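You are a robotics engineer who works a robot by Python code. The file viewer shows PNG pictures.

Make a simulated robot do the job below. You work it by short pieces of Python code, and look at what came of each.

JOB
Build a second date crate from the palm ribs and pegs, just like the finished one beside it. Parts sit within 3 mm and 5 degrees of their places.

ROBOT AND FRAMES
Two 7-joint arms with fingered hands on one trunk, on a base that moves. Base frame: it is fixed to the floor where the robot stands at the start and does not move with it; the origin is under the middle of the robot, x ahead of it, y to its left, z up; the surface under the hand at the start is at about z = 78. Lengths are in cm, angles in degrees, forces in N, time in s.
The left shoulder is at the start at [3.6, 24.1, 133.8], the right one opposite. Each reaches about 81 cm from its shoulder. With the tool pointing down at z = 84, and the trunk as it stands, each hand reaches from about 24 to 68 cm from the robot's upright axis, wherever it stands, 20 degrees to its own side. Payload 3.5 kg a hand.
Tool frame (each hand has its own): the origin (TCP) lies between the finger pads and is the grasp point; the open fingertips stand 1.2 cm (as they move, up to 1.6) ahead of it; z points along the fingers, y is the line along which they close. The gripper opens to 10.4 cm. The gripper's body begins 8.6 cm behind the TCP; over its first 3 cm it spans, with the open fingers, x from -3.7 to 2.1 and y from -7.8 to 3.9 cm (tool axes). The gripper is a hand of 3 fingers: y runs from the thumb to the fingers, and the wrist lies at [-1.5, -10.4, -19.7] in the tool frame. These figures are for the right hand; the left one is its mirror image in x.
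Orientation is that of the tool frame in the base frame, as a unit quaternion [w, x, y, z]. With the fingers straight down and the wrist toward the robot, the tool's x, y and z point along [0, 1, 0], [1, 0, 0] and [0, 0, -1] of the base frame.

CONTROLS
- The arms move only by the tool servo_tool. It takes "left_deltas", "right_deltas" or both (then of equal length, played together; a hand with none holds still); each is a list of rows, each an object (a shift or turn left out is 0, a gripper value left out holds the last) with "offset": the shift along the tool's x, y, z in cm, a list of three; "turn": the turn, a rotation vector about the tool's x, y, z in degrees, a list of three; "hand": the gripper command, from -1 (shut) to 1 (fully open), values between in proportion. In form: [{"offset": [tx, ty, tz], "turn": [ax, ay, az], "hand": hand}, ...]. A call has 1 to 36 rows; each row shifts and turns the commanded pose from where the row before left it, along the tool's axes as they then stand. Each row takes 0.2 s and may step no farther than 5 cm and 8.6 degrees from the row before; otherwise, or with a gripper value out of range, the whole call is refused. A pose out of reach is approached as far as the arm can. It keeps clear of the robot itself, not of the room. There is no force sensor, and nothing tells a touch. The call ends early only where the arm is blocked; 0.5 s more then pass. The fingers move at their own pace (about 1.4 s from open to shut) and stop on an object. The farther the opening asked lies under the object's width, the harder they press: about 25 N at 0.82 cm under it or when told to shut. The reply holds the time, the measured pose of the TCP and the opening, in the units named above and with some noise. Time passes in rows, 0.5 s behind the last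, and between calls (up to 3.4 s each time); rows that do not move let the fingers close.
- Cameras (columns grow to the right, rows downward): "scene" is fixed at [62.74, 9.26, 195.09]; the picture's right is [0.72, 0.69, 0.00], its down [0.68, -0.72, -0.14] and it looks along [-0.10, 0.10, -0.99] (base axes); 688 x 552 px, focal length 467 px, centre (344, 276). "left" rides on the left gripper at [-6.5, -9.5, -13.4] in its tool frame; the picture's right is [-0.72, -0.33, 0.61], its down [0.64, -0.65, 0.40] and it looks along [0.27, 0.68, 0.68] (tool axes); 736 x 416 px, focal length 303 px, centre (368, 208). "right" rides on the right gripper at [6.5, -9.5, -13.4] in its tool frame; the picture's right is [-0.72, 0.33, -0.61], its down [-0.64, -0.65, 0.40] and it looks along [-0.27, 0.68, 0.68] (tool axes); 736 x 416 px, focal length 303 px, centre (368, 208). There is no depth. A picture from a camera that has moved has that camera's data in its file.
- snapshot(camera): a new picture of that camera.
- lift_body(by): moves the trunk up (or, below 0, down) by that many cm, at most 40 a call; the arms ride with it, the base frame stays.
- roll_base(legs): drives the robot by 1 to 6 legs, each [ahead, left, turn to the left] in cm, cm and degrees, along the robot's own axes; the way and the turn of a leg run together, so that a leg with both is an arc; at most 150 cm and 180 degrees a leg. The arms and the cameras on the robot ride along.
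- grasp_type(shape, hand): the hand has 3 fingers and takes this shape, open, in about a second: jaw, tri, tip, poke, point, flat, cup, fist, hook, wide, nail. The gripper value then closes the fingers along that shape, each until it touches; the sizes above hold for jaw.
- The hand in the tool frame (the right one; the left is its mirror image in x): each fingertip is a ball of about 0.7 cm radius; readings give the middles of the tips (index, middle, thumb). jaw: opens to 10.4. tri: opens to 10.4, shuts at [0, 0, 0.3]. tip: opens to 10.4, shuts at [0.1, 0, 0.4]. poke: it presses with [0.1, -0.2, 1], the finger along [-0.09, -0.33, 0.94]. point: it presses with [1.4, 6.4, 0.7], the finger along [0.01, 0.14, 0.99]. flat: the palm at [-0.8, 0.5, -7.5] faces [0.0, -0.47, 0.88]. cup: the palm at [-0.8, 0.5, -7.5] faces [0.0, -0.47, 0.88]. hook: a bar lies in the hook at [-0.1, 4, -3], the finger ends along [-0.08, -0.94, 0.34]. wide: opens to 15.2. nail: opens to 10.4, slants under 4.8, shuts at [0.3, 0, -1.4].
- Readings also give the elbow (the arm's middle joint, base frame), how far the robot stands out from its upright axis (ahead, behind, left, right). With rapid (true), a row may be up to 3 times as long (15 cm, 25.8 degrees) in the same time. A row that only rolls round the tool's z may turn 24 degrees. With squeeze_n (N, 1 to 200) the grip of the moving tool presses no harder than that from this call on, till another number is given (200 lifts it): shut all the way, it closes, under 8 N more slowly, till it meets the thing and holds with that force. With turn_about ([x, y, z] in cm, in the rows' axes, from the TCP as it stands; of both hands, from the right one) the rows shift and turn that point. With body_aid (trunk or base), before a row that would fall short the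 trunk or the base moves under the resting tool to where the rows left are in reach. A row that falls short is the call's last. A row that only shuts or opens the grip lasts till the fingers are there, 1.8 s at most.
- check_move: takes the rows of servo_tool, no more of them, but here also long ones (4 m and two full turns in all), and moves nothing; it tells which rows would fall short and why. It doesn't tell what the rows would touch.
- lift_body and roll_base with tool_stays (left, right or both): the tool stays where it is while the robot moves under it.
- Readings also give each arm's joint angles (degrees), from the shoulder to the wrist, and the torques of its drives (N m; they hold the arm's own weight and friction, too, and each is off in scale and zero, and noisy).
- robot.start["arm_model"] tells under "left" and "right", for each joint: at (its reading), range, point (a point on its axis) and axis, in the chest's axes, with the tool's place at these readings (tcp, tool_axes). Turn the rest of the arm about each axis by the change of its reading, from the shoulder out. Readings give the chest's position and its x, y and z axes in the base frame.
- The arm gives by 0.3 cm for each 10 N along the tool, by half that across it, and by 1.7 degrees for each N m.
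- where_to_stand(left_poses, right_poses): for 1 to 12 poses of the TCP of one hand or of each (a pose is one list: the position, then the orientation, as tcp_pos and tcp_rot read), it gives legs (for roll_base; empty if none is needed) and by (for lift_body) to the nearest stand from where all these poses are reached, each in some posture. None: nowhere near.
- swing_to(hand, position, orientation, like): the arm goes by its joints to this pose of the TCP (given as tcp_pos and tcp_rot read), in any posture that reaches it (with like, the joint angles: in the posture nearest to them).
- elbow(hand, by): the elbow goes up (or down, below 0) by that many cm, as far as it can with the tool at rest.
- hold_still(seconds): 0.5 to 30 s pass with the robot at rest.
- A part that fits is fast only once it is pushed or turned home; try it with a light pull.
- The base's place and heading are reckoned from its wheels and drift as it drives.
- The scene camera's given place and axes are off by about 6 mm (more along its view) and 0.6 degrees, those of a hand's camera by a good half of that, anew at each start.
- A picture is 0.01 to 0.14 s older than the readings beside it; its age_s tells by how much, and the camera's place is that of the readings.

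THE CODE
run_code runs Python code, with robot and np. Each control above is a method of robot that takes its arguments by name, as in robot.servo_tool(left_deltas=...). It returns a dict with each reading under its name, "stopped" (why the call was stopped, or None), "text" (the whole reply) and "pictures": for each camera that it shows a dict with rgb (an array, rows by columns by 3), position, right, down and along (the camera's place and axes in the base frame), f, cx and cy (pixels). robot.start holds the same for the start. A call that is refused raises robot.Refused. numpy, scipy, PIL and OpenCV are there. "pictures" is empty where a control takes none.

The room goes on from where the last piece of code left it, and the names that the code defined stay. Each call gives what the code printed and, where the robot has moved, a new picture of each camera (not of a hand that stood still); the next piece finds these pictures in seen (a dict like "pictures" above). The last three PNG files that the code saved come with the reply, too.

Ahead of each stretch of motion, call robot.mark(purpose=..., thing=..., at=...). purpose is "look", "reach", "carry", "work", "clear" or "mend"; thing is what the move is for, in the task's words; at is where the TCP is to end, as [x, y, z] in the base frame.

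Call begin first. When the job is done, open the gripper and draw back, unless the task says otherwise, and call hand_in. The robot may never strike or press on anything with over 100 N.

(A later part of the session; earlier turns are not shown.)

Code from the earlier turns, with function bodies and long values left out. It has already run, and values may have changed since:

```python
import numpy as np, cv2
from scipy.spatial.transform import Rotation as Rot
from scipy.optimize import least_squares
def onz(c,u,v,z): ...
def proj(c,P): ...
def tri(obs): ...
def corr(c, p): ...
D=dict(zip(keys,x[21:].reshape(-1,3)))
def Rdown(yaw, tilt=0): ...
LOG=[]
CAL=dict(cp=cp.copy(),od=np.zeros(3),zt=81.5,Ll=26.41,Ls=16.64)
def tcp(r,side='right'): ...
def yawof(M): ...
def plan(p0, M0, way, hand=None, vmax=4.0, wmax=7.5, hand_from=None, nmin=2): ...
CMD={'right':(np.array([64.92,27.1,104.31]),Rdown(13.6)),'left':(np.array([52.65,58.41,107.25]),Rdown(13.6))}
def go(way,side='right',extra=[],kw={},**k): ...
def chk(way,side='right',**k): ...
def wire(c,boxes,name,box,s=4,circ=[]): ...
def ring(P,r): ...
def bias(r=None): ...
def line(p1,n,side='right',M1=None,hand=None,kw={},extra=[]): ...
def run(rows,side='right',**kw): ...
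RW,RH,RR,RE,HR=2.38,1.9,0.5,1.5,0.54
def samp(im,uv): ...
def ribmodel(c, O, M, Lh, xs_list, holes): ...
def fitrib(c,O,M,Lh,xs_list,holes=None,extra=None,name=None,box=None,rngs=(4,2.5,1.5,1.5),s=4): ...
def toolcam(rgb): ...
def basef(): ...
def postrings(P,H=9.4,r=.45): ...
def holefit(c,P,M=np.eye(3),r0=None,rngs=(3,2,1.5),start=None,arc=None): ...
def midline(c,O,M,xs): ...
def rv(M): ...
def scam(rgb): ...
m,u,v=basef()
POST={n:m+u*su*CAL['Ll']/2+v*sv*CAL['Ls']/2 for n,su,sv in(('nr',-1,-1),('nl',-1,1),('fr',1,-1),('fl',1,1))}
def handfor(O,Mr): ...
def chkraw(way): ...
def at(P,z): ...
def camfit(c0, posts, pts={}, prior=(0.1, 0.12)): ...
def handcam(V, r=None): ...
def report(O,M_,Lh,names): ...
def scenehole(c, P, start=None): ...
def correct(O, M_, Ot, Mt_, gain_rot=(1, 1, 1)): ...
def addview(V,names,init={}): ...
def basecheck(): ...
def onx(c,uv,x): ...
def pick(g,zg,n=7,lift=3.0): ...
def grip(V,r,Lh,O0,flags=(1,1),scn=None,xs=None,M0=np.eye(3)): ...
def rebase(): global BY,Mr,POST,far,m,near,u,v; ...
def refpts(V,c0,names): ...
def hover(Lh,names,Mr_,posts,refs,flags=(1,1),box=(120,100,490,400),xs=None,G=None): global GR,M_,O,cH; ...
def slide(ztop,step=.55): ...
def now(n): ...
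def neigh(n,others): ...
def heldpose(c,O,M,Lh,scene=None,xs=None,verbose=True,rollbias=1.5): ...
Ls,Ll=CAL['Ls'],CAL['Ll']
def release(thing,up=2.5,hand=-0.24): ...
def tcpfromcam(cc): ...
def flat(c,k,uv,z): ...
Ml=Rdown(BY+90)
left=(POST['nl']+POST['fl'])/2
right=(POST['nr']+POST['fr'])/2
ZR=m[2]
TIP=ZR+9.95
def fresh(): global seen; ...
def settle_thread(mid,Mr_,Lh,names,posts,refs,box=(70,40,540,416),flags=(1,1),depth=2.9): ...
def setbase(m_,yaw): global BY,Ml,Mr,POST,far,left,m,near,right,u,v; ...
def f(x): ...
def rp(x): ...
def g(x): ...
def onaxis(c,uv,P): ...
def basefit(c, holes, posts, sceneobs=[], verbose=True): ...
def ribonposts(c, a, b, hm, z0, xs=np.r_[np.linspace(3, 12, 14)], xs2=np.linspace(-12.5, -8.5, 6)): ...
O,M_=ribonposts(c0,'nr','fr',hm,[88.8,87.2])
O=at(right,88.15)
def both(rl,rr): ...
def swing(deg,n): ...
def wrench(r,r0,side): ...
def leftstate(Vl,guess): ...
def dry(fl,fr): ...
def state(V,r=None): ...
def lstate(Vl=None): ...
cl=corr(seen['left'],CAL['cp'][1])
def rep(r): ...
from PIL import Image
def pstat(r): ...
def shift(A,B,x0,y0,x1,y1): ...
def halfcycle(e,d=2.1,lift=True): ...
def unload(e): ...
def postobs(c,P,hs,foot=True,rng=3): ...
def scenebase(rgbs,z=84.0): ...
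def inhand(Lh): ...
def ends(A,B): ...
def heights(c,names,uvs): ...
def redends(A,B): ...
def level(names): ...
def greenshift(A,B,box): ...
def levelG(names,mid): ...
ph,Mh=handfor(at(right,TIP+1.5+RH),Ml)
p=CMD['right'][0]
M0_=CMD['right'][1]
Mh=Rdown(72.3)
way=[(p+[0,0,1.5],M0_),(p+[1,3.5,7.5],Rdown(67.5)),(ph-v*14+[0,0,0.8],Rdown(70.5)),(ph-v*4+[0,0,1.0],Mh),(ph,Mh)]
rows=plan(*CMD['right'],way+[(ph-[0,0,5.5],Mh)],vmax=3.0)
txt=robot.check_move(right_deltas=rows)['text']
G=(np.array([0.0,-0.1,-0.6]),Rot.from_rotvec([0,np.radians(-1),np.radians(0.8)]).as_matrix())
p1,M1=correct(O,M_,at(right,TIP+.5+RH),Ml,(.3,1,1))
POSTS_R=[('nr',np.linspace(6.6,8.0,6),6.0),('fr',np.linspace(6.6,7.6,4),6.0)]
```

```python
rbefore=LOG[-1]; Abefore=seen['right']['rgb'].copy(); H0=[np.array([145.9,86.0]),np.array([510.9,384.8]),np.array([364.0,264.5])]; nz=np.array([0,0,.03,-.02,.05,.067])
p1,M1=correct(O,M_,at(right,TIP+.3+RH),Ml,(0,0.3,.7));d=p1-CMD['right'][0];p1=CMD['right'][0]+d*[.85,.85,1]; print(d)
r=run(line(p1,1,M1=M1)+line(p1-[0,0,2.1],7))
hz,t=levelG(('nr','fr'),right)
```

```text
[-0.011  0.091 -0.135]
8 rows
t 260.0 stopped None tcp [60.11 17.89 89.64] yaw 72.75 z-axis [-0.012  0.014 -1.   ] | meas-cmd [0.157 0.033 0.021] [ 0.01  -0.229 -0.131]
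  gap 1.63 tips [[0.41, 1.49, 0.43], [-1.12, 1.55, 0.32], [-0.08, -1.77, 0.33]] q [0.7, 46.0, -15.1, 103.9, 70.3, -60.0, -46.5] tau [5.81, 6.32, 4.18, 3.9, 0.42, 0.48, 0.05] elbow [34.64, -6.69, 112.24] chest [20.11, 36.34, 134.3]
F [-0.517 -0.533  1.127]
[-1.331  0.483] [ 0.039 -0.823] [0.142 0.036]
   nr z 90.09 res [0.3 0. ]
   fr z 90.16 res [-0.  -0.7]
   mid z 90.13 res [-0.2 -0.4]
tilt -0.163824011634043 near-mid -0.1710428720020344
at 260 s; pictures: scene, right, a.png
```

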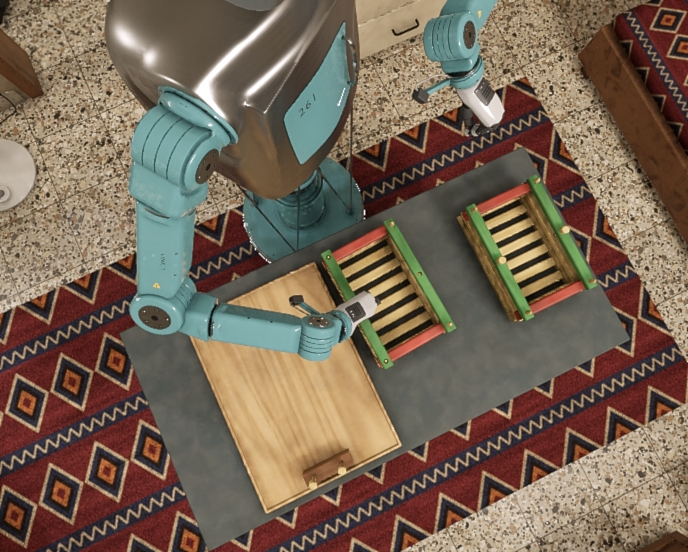

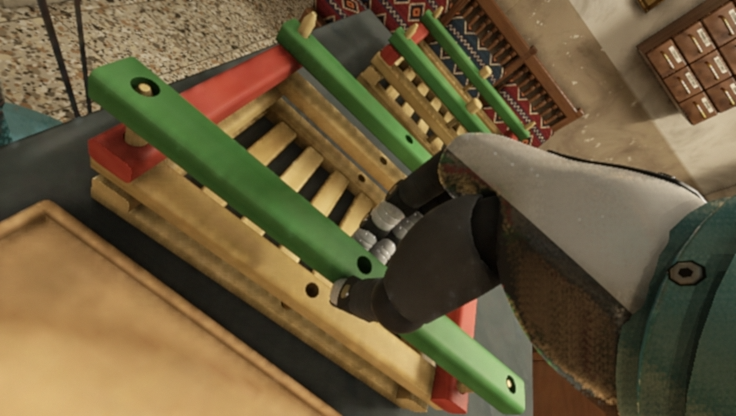

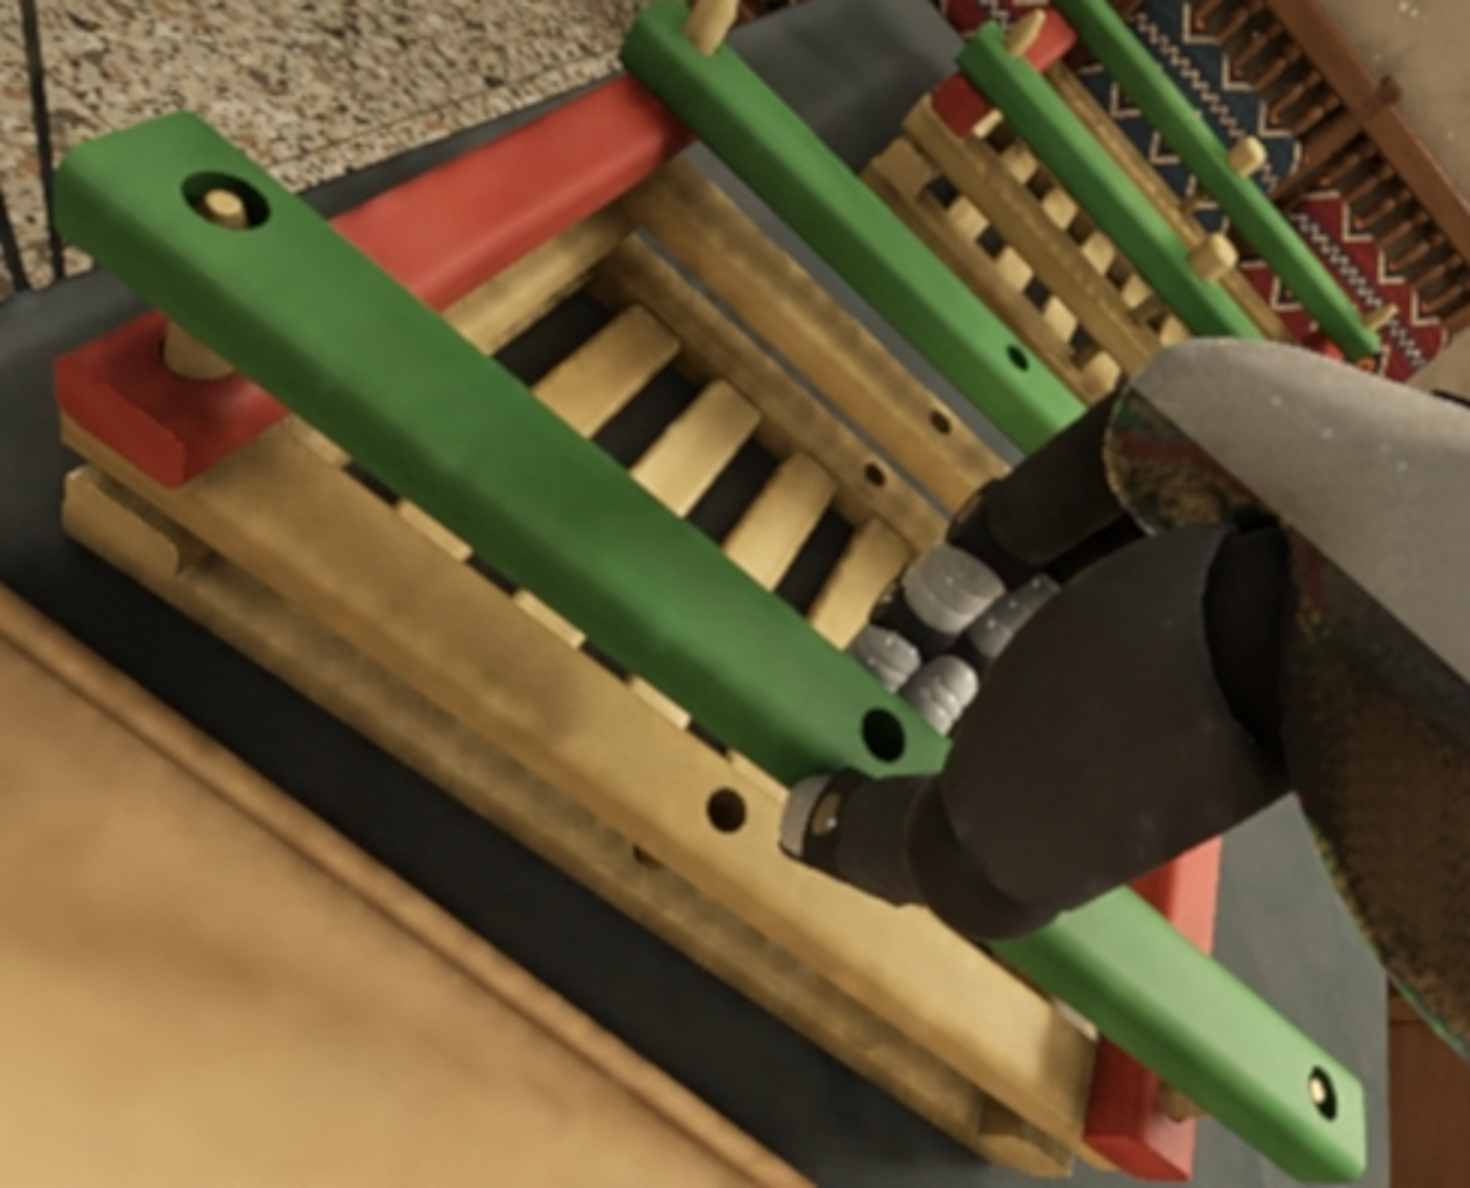

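```python
p0,M0_=CMD['right']
r=run(line(p0-[0,0,0.8],3))
hz,t=levelG(('nr','fr'),right)
if abs(t)<0.8:
    p0,M0_=CMD['right']
    r=run(line(p0-[0,0,hz[2]-88.0+0.08],5))
    hz,t=levelG(('nr','fr'),right)
```

```text
3 rows
t 260.9 stopped None tcp [60.21 17.93 88.86] yaw 73.09 z-axis [-0.014  0.012 -1.   ] | meas-cmd [0.257 0.073 0.041] [-0.083 -0.1    0.211]
  gap 1.63 tips [[0.41, 1.49, 0.43], [-1.1, 1.59, 0.29], [-0.08, -1.77, 0.33]] q [0.9, 45.4, -15.6, 102.4, 70.3, -59.4, -47.7] tau [6.04, 7.71, 5.29, 3.97, 0.2, 0.64, -0.02] elbow [34.51, -6.58, 112.5] chest [20.07, 36.36, 134.3]
F [-1.367  1.463 -0.914]
[-2.02   0.051] [-0.295 -1.117] [ 0.132 -0.109]
   nr z 89.34 res [-0.9 -0.1]
   fr z 89.38 res [0.  1.6]
   mid z 89.48 res [-0.1 -0.2]
tilt -0.09880672945937906 near-mid -0.6137967597546337
5 rows
t 262.3 stopped None tcp [60.07 18.   87.34] yaw 72.75 z-axis [-0.012  0.016 -1.   ] | meas-cmd [0.117 0.143 0.081] [ 0.124 -0.246 -0.132]
  gap 1.7 tips [[0.27, 1.47, 0.46], [-1.14, 1.54, 0.29], [-0.19, -1.86, 0.3]] q [0.9, 44.2, -16.4, 99.9, 70.2, -57.9, -49.9] tau [5.17, 6.26, 3.26, 3.57, 0.05, 0.23, 0.06] elbow [34.62, -6.17, 111.76] chest [20.0, 36.47, 134.25]
F [-0.28  -0.226  3.873]
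[-2.016  1.451] [ 1.359 -0.838] [1.253 1.128]
   nr z 87.79 res [0.8 0.1]
   fr z 88.03 res [-0.  -0.7]
   mid z 87.94 res [-0.8 -1.7]
tilt -0.5169388900088853 near-mid -0.6351209880444729
at 262 s; pictures: scene, right, a.png
```

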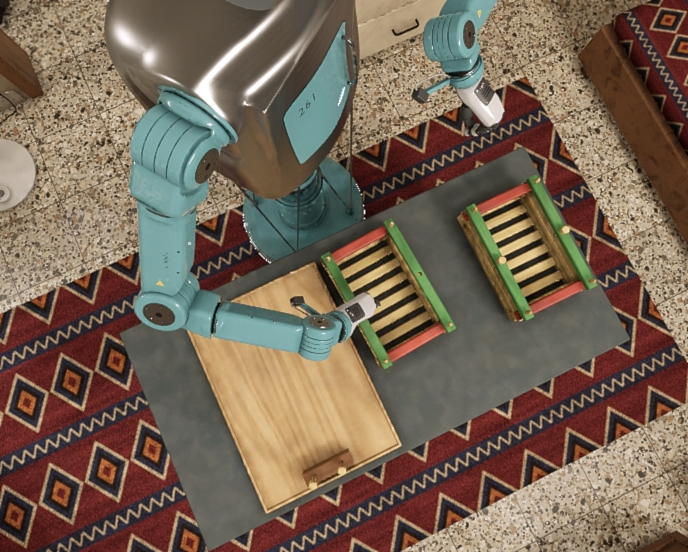

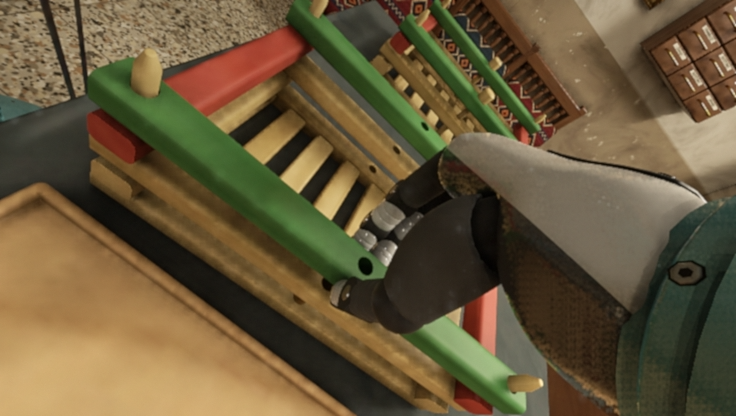

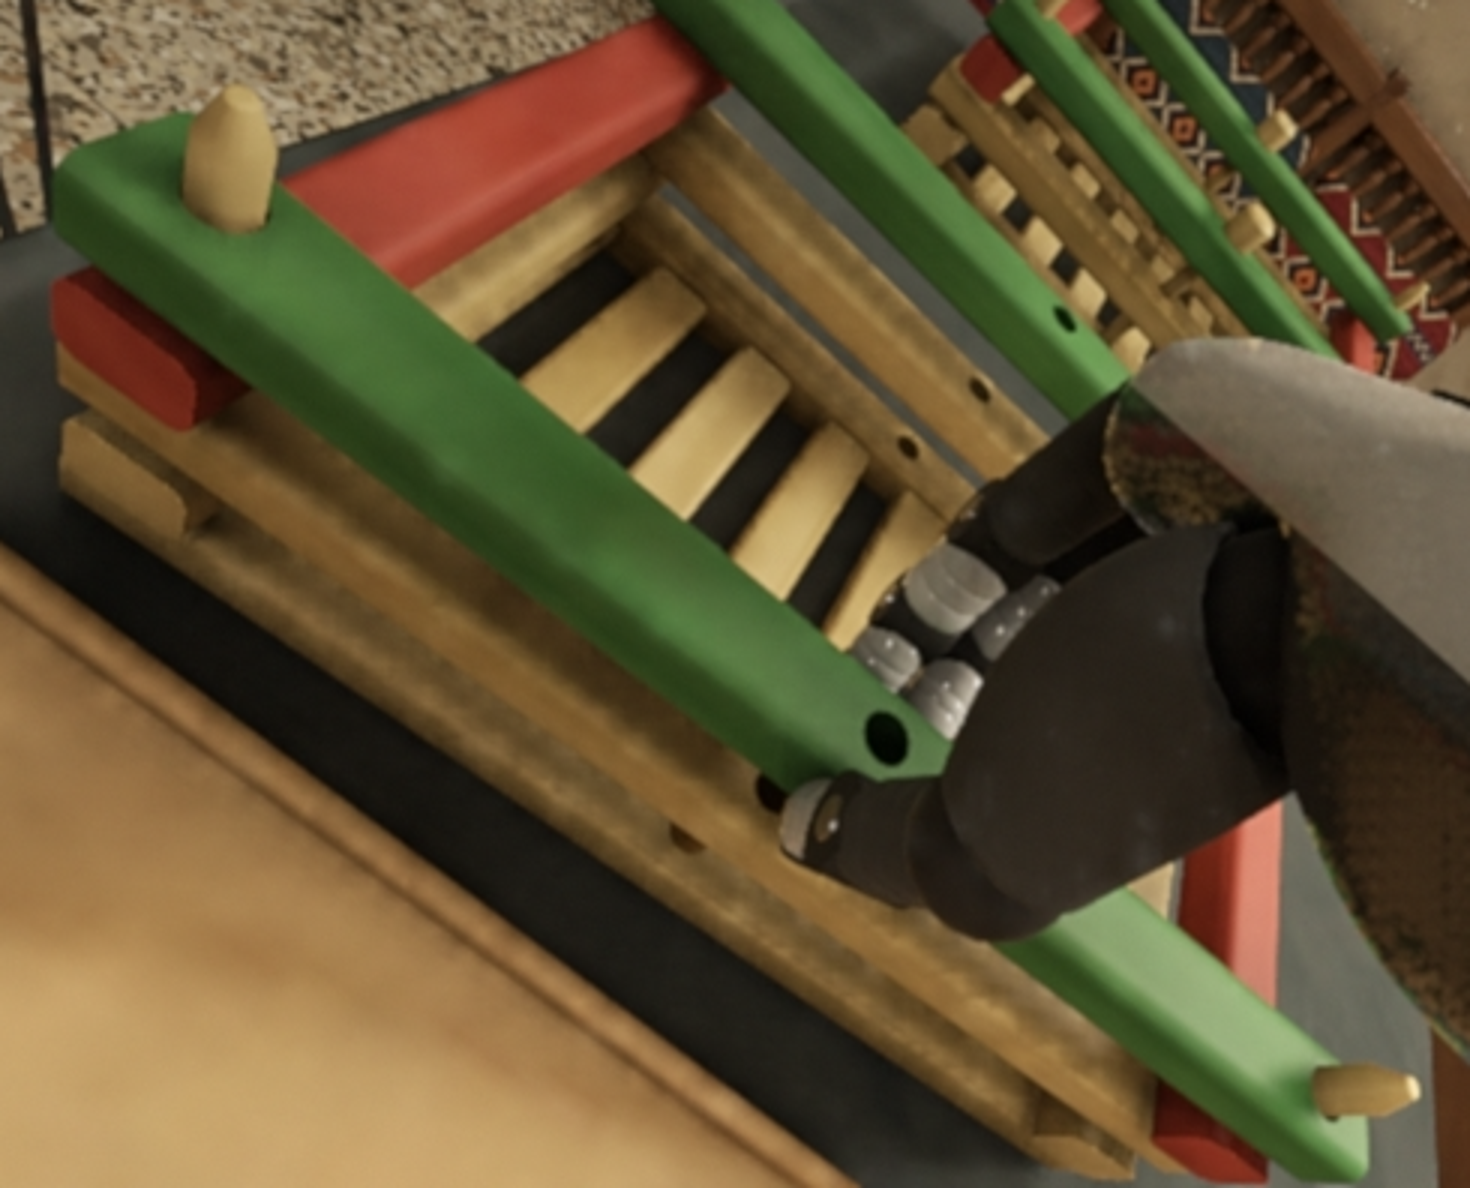

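```python
fresh()
cs=scam(seen['scene']['rgb'])
PG1=np.array([81.94,-10.26,89.7]); PG2=np.array([79.5,-16.77,89.65])
print(proj(cs,PG1),proj(cs,PG2))
wire(cs,[],'a.png',(295,440,365,500),14,[ring(PG1,.85),ring(PG2,.85),ring(at(PG1,82.5),.55),ring(at(PG2,82.5),.55)])
p,M0_=CMD['right']
for yw,yl in [(-21,-10),(-21,10),(0,20),(-21,-21)]:
    Mq=Rdown(yw)
    w=[(p+[0,0,2.5],M0_),(p+[1,-3,5.5],Rdown(68)),(np.array([72,-1,93.5]),Rdown((72+yw)/2)),(at(PG1,92.8),Mq),(at(PG1,89.3),Mq),(at(PG1,95),Mq),(np.array([72,8,102.]),Rdown((yw+yl)/2)),(at(left,101),Rdown(yl)),(at(left,89.3),Rdown(yl))]
    print(yw,yl,end=' ');chk(w,vmax=4.6,wmax=8)
sl=robot.snapshot(camera='left')['pictures']['left']
cl=corr(sl,CAL['cp'][1]); print(proj(cl,at(left,88)),proj(cl,at(left,99)),proj(cl,at(right,88)),cl['position'])
Image.fromarray(sl['rgb']).resize((1472,832),Image.LANCZOS).save('/tmp/left.png')
```

```text
[341.056 470.101] [312.273 484.819]
-21 -10 Traceback (most recent call last):
  File "code174", line 11, in <module>
    print(yw,yl,end=' ');chk(w,vmax=4.6,wmax=8)
                         ~~~^^^^^^^^^^^^^^^^^^^
  File "code12", line 80, in chk
    rows=plan(*CMD[side],way,**k);print(len(rows),robot.check_move(**{side+'_deltas':rows})['text'])
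                                                  ~~~~~~~~~~~~~~~~^^^^^^^^^^^^^^^^^^^^^^^^^
Refused: the rows must be a list of 1 to 36 entries
at 262 s; pictures: a.png
```

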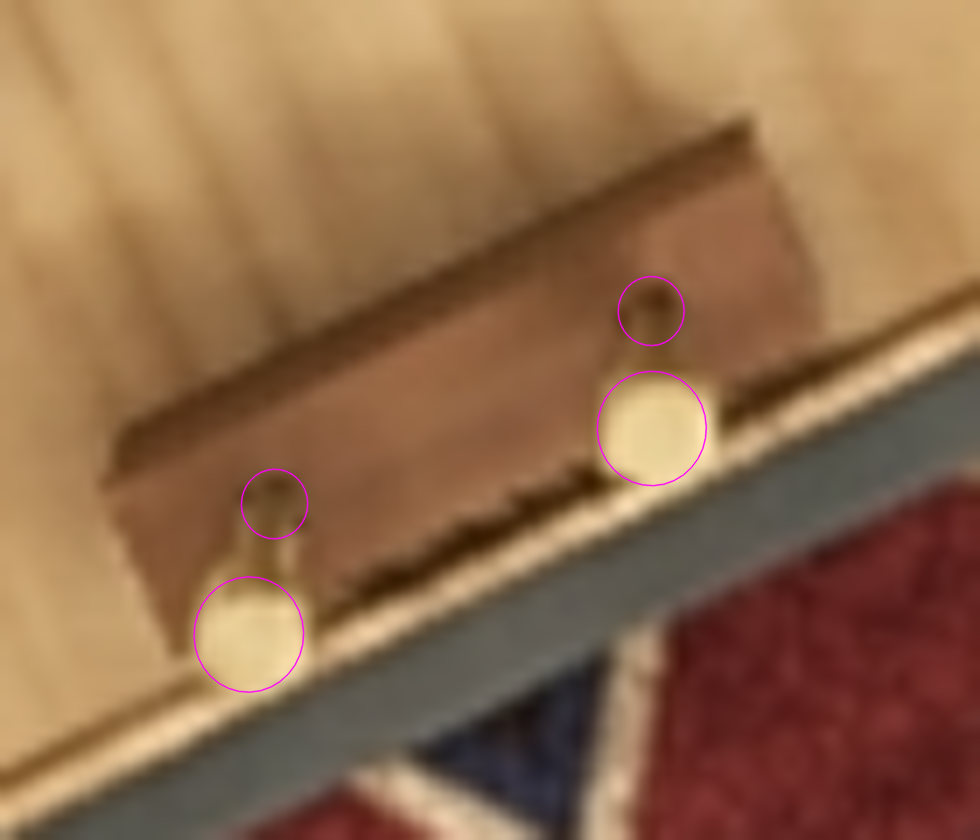

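```python
for yw,yl in [(-21,-21),(-21,-10),(-21,10),(0,20),(20,30)]:
    Mq=Rdown(yw)
    w=[(p+[0,0,2.5],M0_),(p+[1,-3,5.5],Rdown(68)),(np.array([72,-1,93.5]),Rdown((72+yw)/2)),(at(PG1,92.8),Mq),(at(PG1,89.3),Mq),(at(PG1,95),Mq),(np.array([72,8,102.]),Rdown((yw+yl)/2)),(at(left,101),Rdown(yl)),(at(left,89.3),Rdown(yl)),
       (at(left,93),Rdown(yl)),(at(PG2,92.8),Mq),(at(PG2,89.3),Mq),(at(PG2,95),Mq),(at(right,101),Rdown(yl+20)),(at(right,89.3),Rdown(yl+20))]
    print(yw,yl,end=' ');chkraw(w)
sl=robot.snapshot(camera='left')['pictures']['left']
cl=corr(sl,CAL['cp'][1]); print(proj(cl,at(left,88)),proj(cl,at(left,99)),proj(cl,at(right,88)),cl['position'])
Image.fromarray(sl['rgb']).resize((1472,832),Image.LANCZOS).save('/tmp/left.png')
```

```text
-21 -21 every row is in reach
-21 -10 every row is in reach
-21 10 every row is in reach
0 20 every row is in reach
20 30 right hand would fall short: row 5, 11, 12, 13 (row 5: the arm is stretched; short by 1.6 cm and 0.0 degrees; another posture of the arm reaches the last pose; with body_aid the robot looks for a place from which the rows are in reach)
[696.791  88.533] [715.685 -23.016] [1117.621  -41.591] [ 44.545  50.341 120.535]
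at 262 s; pictures: scene, left.png
```

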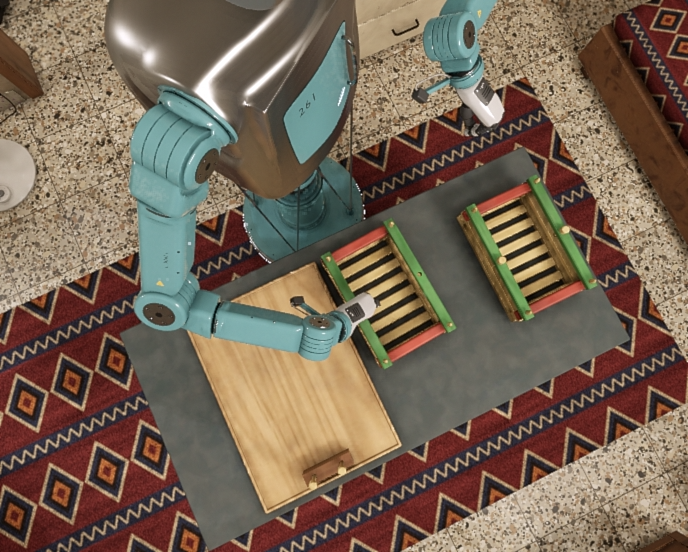

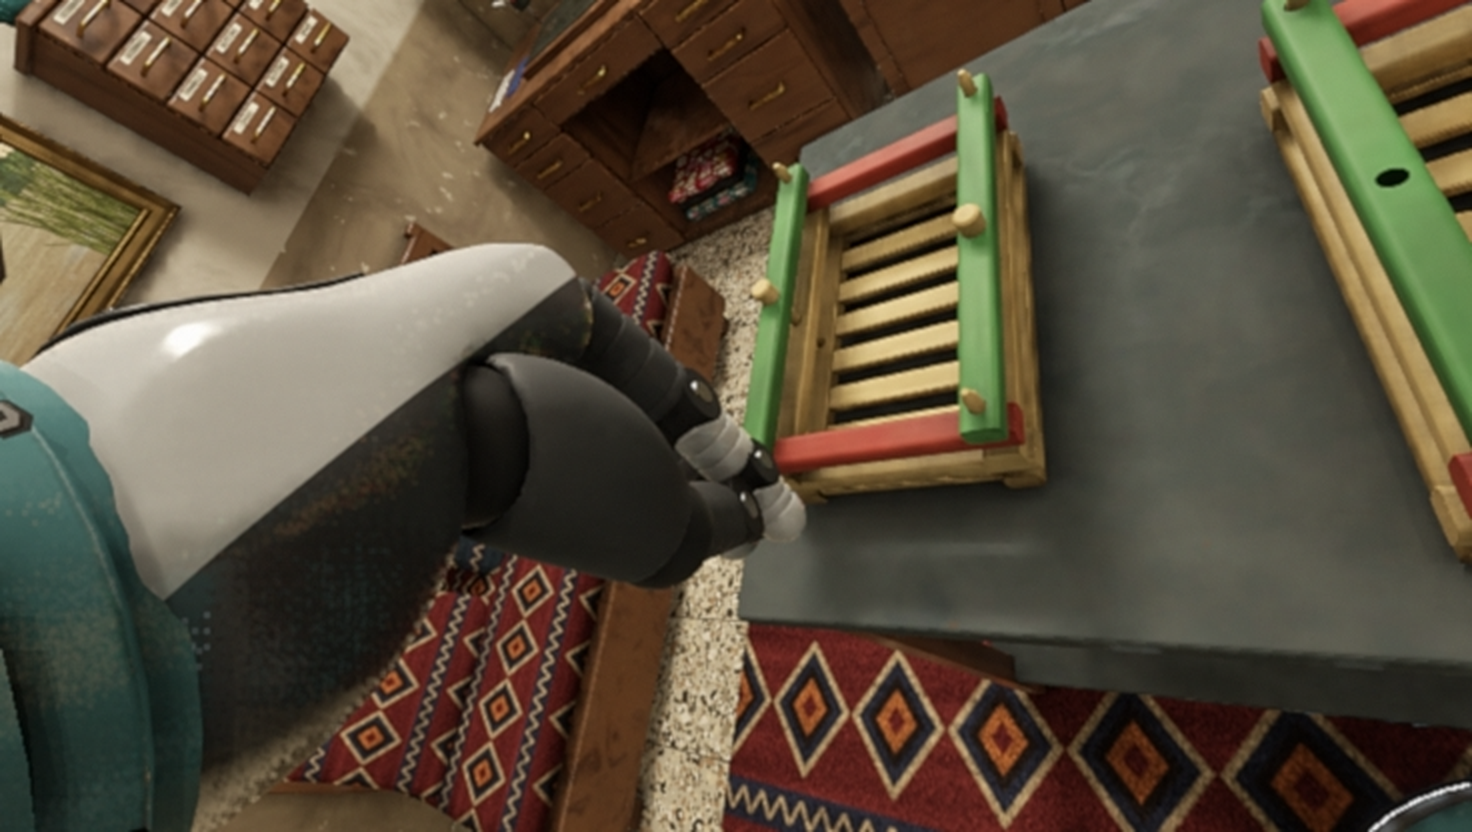

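```python
Mq=Rdown(-14)
p,M0_=CMD['right']
chkraw([(p+[0,0,2.5],M0_),(p+[1,-3,5.5],Rdown(68)),(np.array([72,-1,93.5]),Rdown(25)),(at(PG1,92.8),Mq),(at(PG1,89.3),Mq),(at(PG1,95),Mq),(np.array([72,8,102.]),Rdown(20)),(at(left,101),Rdown(55)),(at(left,89.3),Rdown(55))])
release("second green palm rib",hand=-0.24)
robot.mark(purpose="reach",thing="first peg",at=[float(a) for a in at(PG1,89.35)])
way=[(p+[1,-2,4.8],Rdown(68)),(np.array([70,3,93.8]),Rdown(32)),(at(PG1,94.0)+[-2,2,0],Rdown(-8)),(at(PG1,92.8),Mq)]
r=go(way,vmax=3.2,hand=-0.1,hand_from=-0.24)
fresh()
Image.fromarray(seen['right']['rgb']).resize((1472,832),Image.LANCZOS).save('/tmp/right.png')
```

```text
every row is in reach
5 rows
t 264.9 stopped None tcp [60.14 17.89 89.67] yaw 72.75 z-axis [-0.014  0.012 -1.   ] | meas-cmd [ 0.187  0.033 -0.089] [-0.086 -0.098 -0.129]
  gap 3.94 tips [[0.61, 2.67, 0.41], [-1.13, 2.7, 0.41], [-0.1, -2.79, 0.31]] q [0.9, 46.3, -15.2, 104.0, 70.4, -59.9, -46.2] tau [4.87, 7.18, 4.23, 4.36, 0.54, 0.37, 0.13] elbow [34.54, -6.67, 112.68] chest [20.15, 36.31, 134.2]
15 rows
t 268.3 stopped None tcp [ 82.03 -10.15  92.8 ] yaw -13.9 z-axis [ 0.002  0.001 -1.   ] | meas-cmd [0.09 0.11 0.  ] [ 0.071 -0.09   0.102]
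  gap 4.57 tips [[0.6, 2.98, 0.54], [-1.12, 2.93, 0.41], [-0.01, -3.03, 0.3]] q [28.1, 43.2, -1.8, 56.4, 34.4, -52.0, 8.1] tau [9.27, 8.99, 3.35, 4.53, -0.08, 0.63, 0.08] elbow [43.81, -3.8, 115.22] chest [20.14, 36.31, 134.17]
at 268 s; pictures: scene, right, right.png
```

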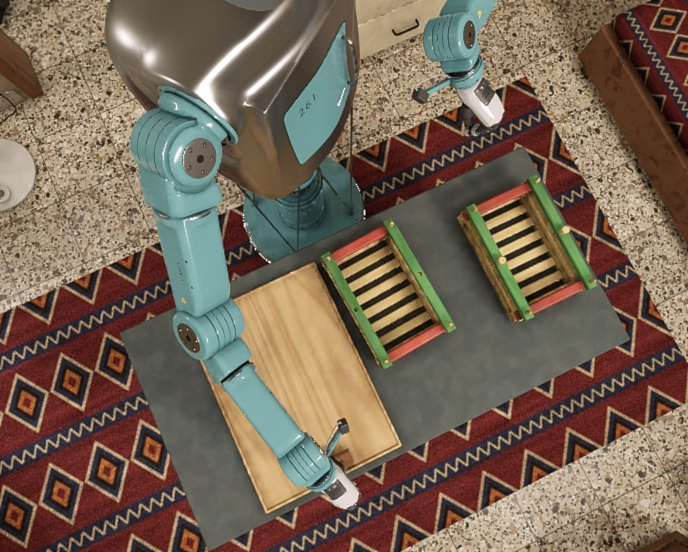

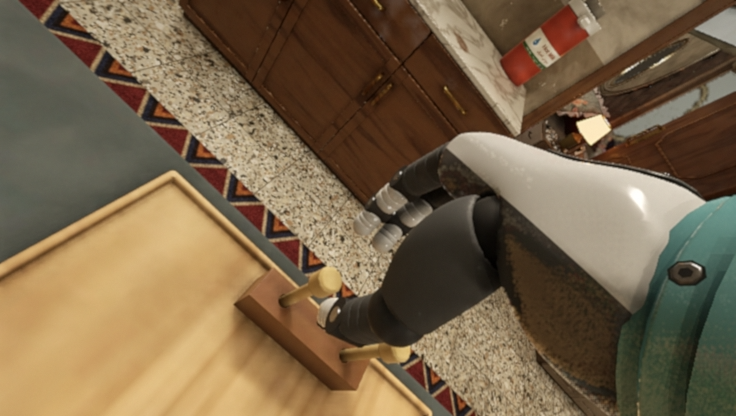

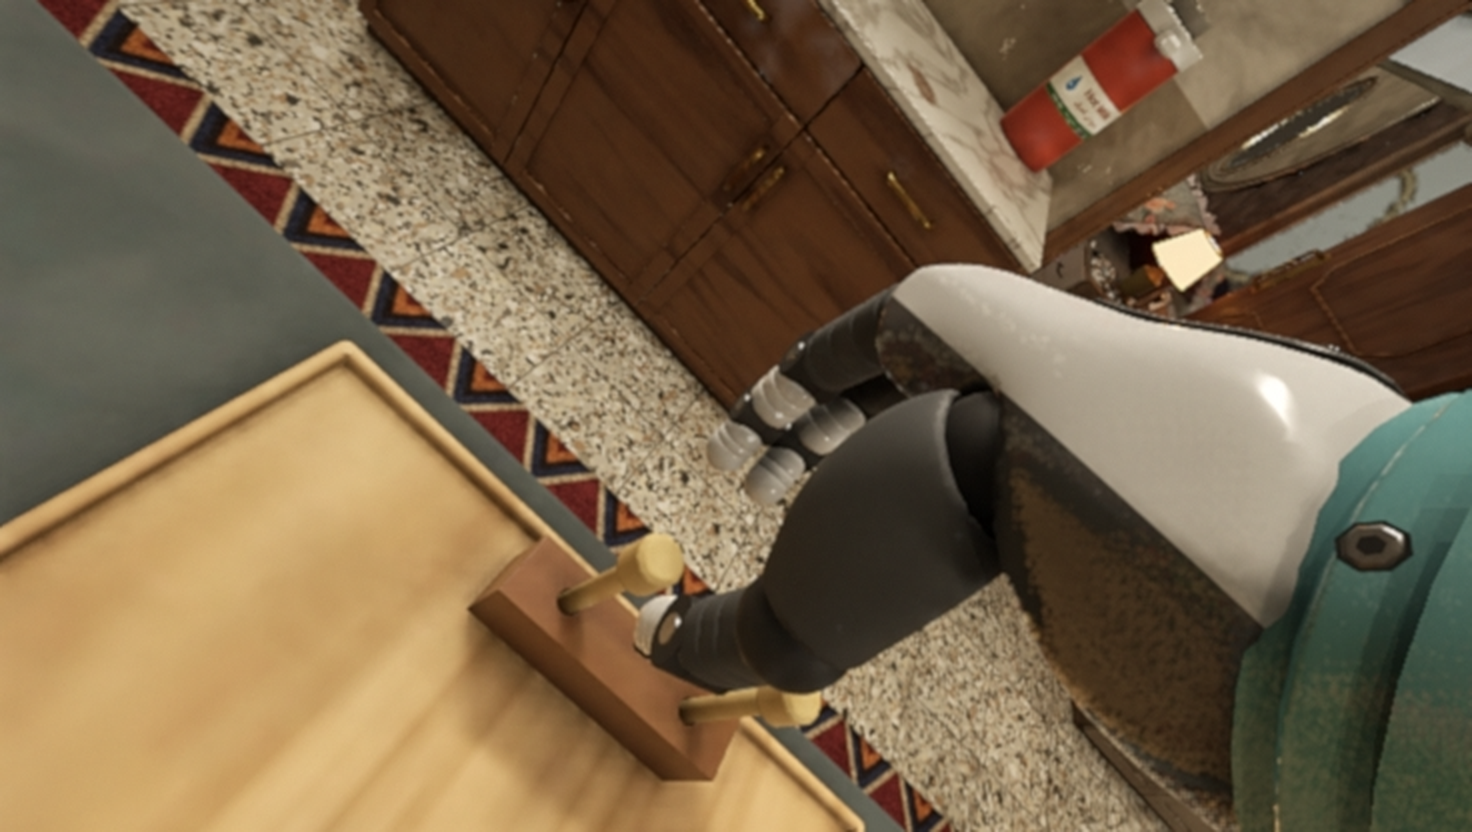

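```python
r=LOG[-1]; cR=handcam(seen['right'],r); VPG=(seen['right'],r)
wire(cR,[],'a.png',(270,255,360,325),14,[ring(PG1,.85),ring(at(PG1,88.0),.85),ring(at(PG1,82.5),.55),ring(at(PG1,82.5),.45)])
wire(cR,[],'b.png',(330,320,420,380),14,[ring(PG2,.85),ring(at(PG2,88.0),.85),ring(at(PG2,82.5),.55)])
```

```text
at 268 s; pictures: a.png, b.png
```

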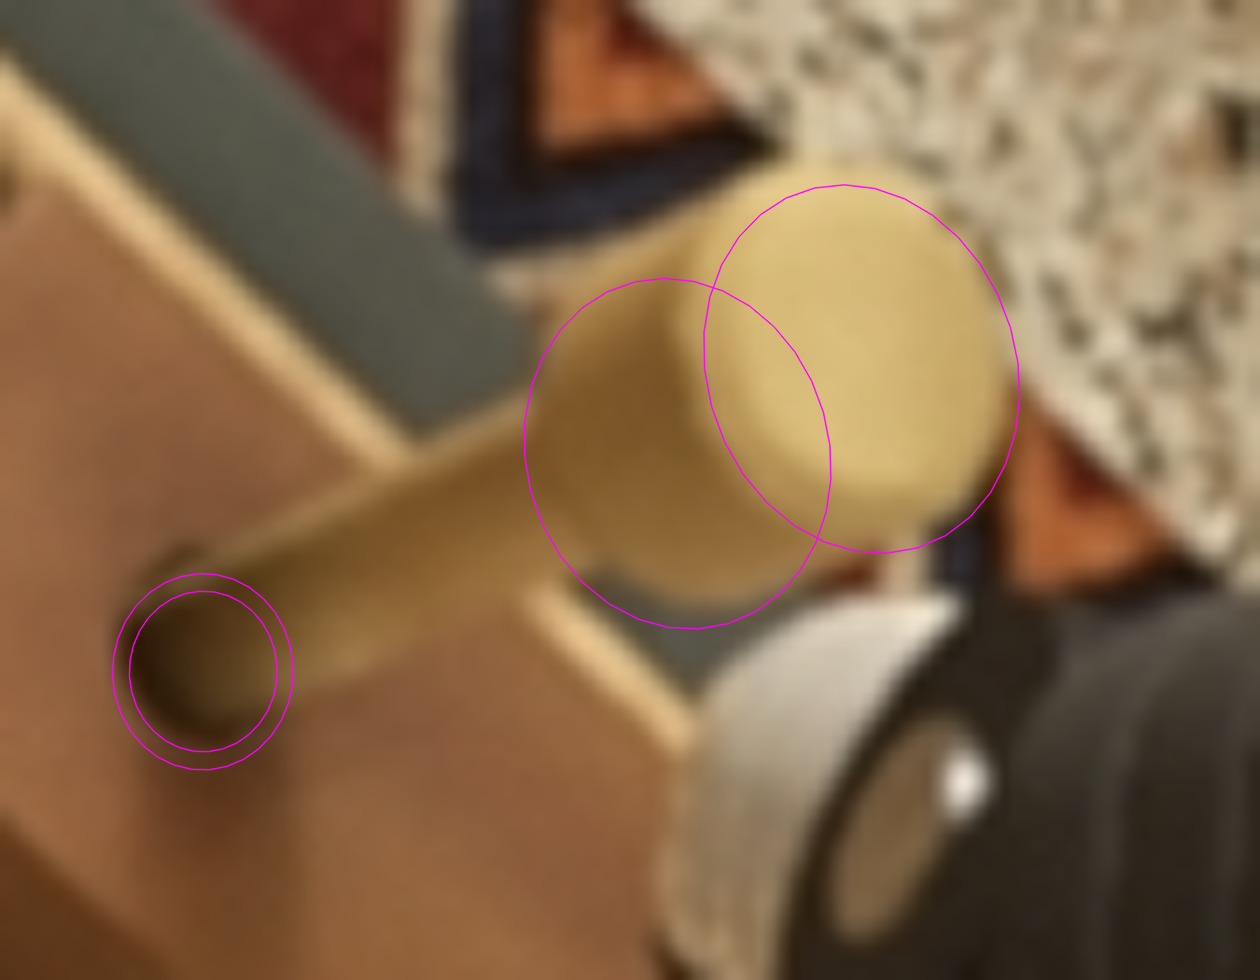

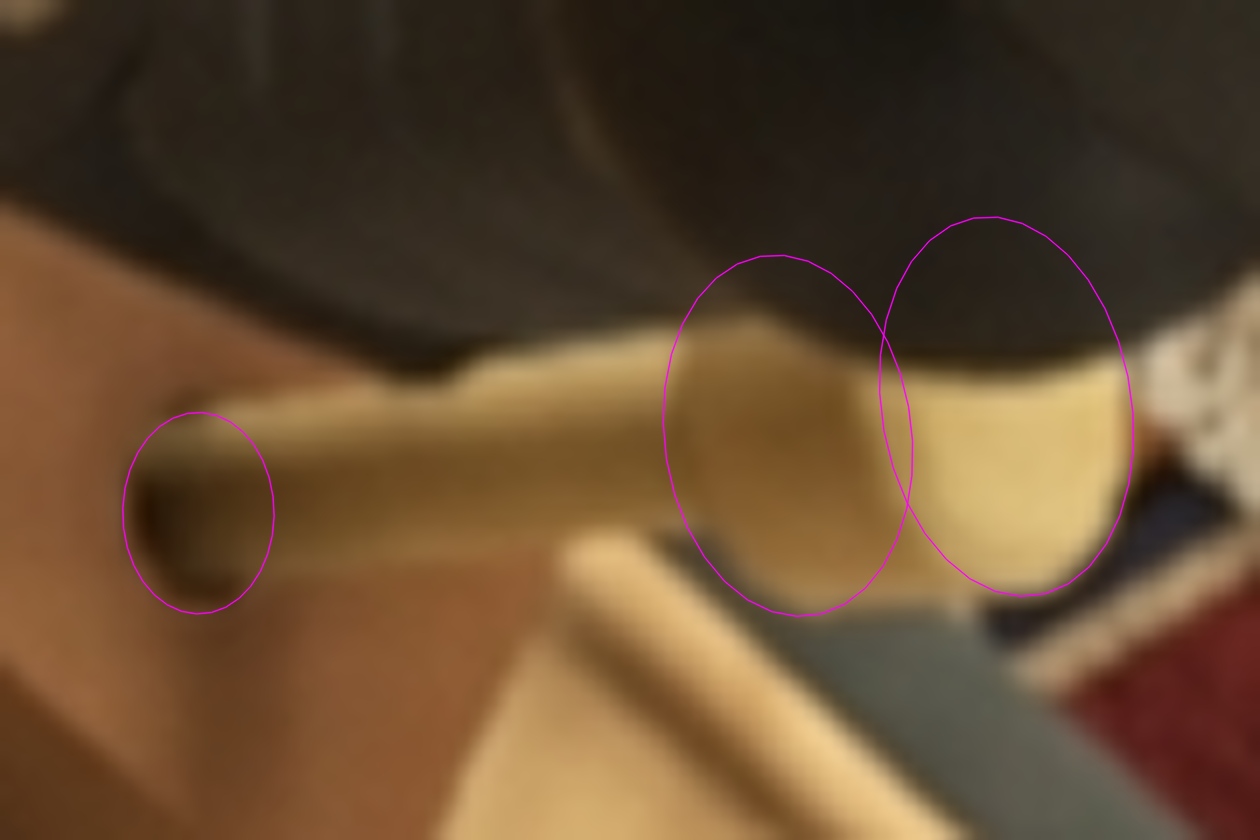

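```python
P1=tri([(cR,330.4,278.4),(cs,341.36,470.2)]) if False else None
s=least_squares(lambda P:np.r_[(proj(cR,P)-[330.4,278.4])/.4,(proj(cs,P)-[341.36,470.2])/.4,(P[2]-89.7)/.15],PG1); P1=s.x; print(P1,s.fun,onz(cR,330.4,278.4,89.7))
foot=onz(cR,270+207/14-.5,255+648/14-.5,82.5); print('foot',foot)
Ph=onz(cR,330.4,278.4,P1[2]); 
ex=Mq[:,0]; tgt=at(Ph,P1[2]-0.38)+0.22*ex
b,_=bias(); b=np.array([0.12,0.06,-0.03]); print(tgt)
r=run(line(at(tgt,91.3)-b,3,hand=-0.3)+line(tgt-b,5,hand=-0.3))
fresh(); r=LOG[-1]; cR=handcam(seen['right'],r)
wire(cR,[],'a.png',(280,215,420,325),9,[ring(Ph,.9),ring(at(Ph,88.05),.9),ring(at(foot,82.5),.5)])
pp,MM=tcp(r); print('head in tool',MM.T@(Ph-pp))
```

```text
[ 82.058 -10.171  89.686] [ 0.152  0.228  0.92  -0.097 -0.095] [ 82.055 -10.158  89.7  ]
foot [ 82.067 -10.234  82.5  ]
[82.115 -9.952 89.306]
8 rows
t 270.2 stopped None tcp [82.27 -9.97 89.38] yaw -13.9 z-axis [ 0.002  0.001 -1.   ] | meas-cmd [0.275 0.042 0.044] [ 0.071 -0.09   0.102]
  gap 3.61 tips [[0.71, 2.54, 0.44], [-1.07, 2.51, 0.43], [-0.02, -2.63, 0.29]] q [31.0, 40.2, -3.2, 46.9, 34.4, -45.3, 4.2] tau [10.28, 8.81, 2.47, 4.53, 0.12, 0.61, 0.05] elbow [45.46, -2.31, 115.28] chest [20.16, 36.32, 134.17]
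head in tool [-0.239 -0.155 -0.306]
at 270 s; pictures: scene, right, a.png
```

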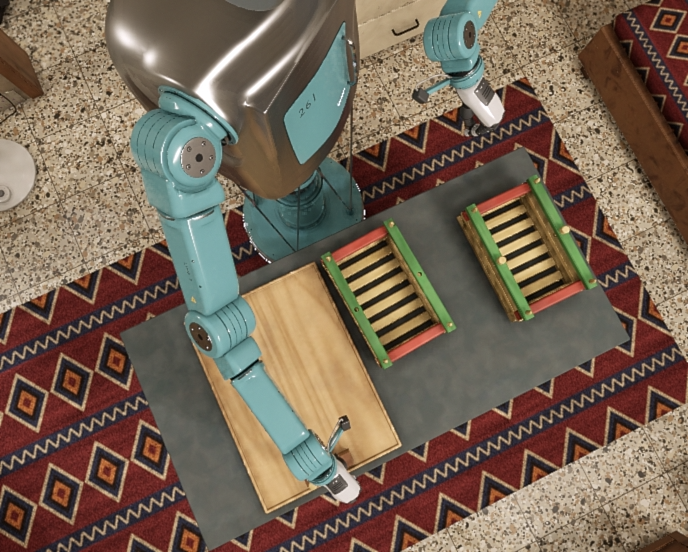

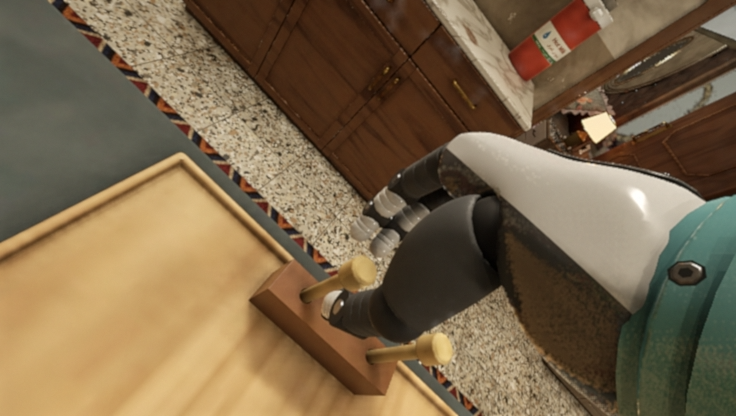

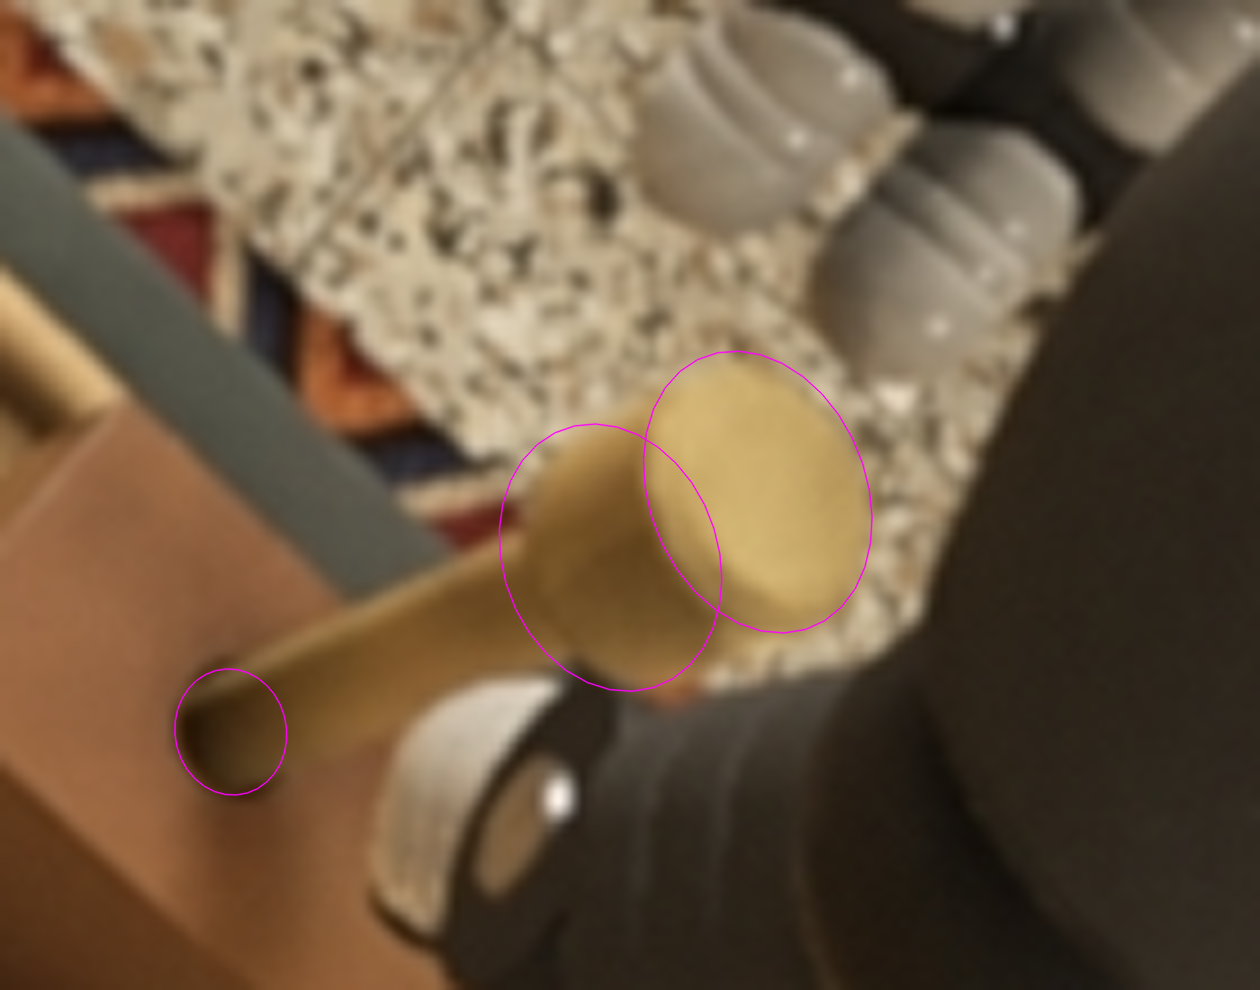

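```python
p0,M0_=CMD['right']; ey=M0_[:,1]
r=run(line(p0-0.2*ey,1,hand=-0.55)+[dict(hand=-1)],squeeze_n=12)
fresh(); r=LOG[-1]; cR=handcam(seen['right'],r); VG1=(seen['right'],r)
wire(cR,[],'a.png',(280,215,420,325),9,[ring(Ph,.9),ring(at(Ph,88.2),.9),ring(at(foot,82.5),.5)])
```

```text
2 rows
t 271.9 stopped None tcp [82.14 -9.9  89.19] yaw -13.81 z-axis [ 0.003  0.002 -1.   ] | meas-cmd [ 0.339  0.064 -0.146] [ 0.141 -0.181  0.192]
  gap 0.95 tips [[0.65, 0.53, 0.28], [-1.12, 1.27, 0.41], [0.16, -1.23, 0.23]] q [30.3, 40.3, -3.1, 47.9, 34.2, -45.5, 4.7] tau [9.79, 8.97, 2.84, 4.21, 0.07, 0.57, 0.1] elbow [45.29, -2.13, 114.99] chest [20.16, 36.31, 134.17]
at 272 s; pictures: scene, right, a.png
```

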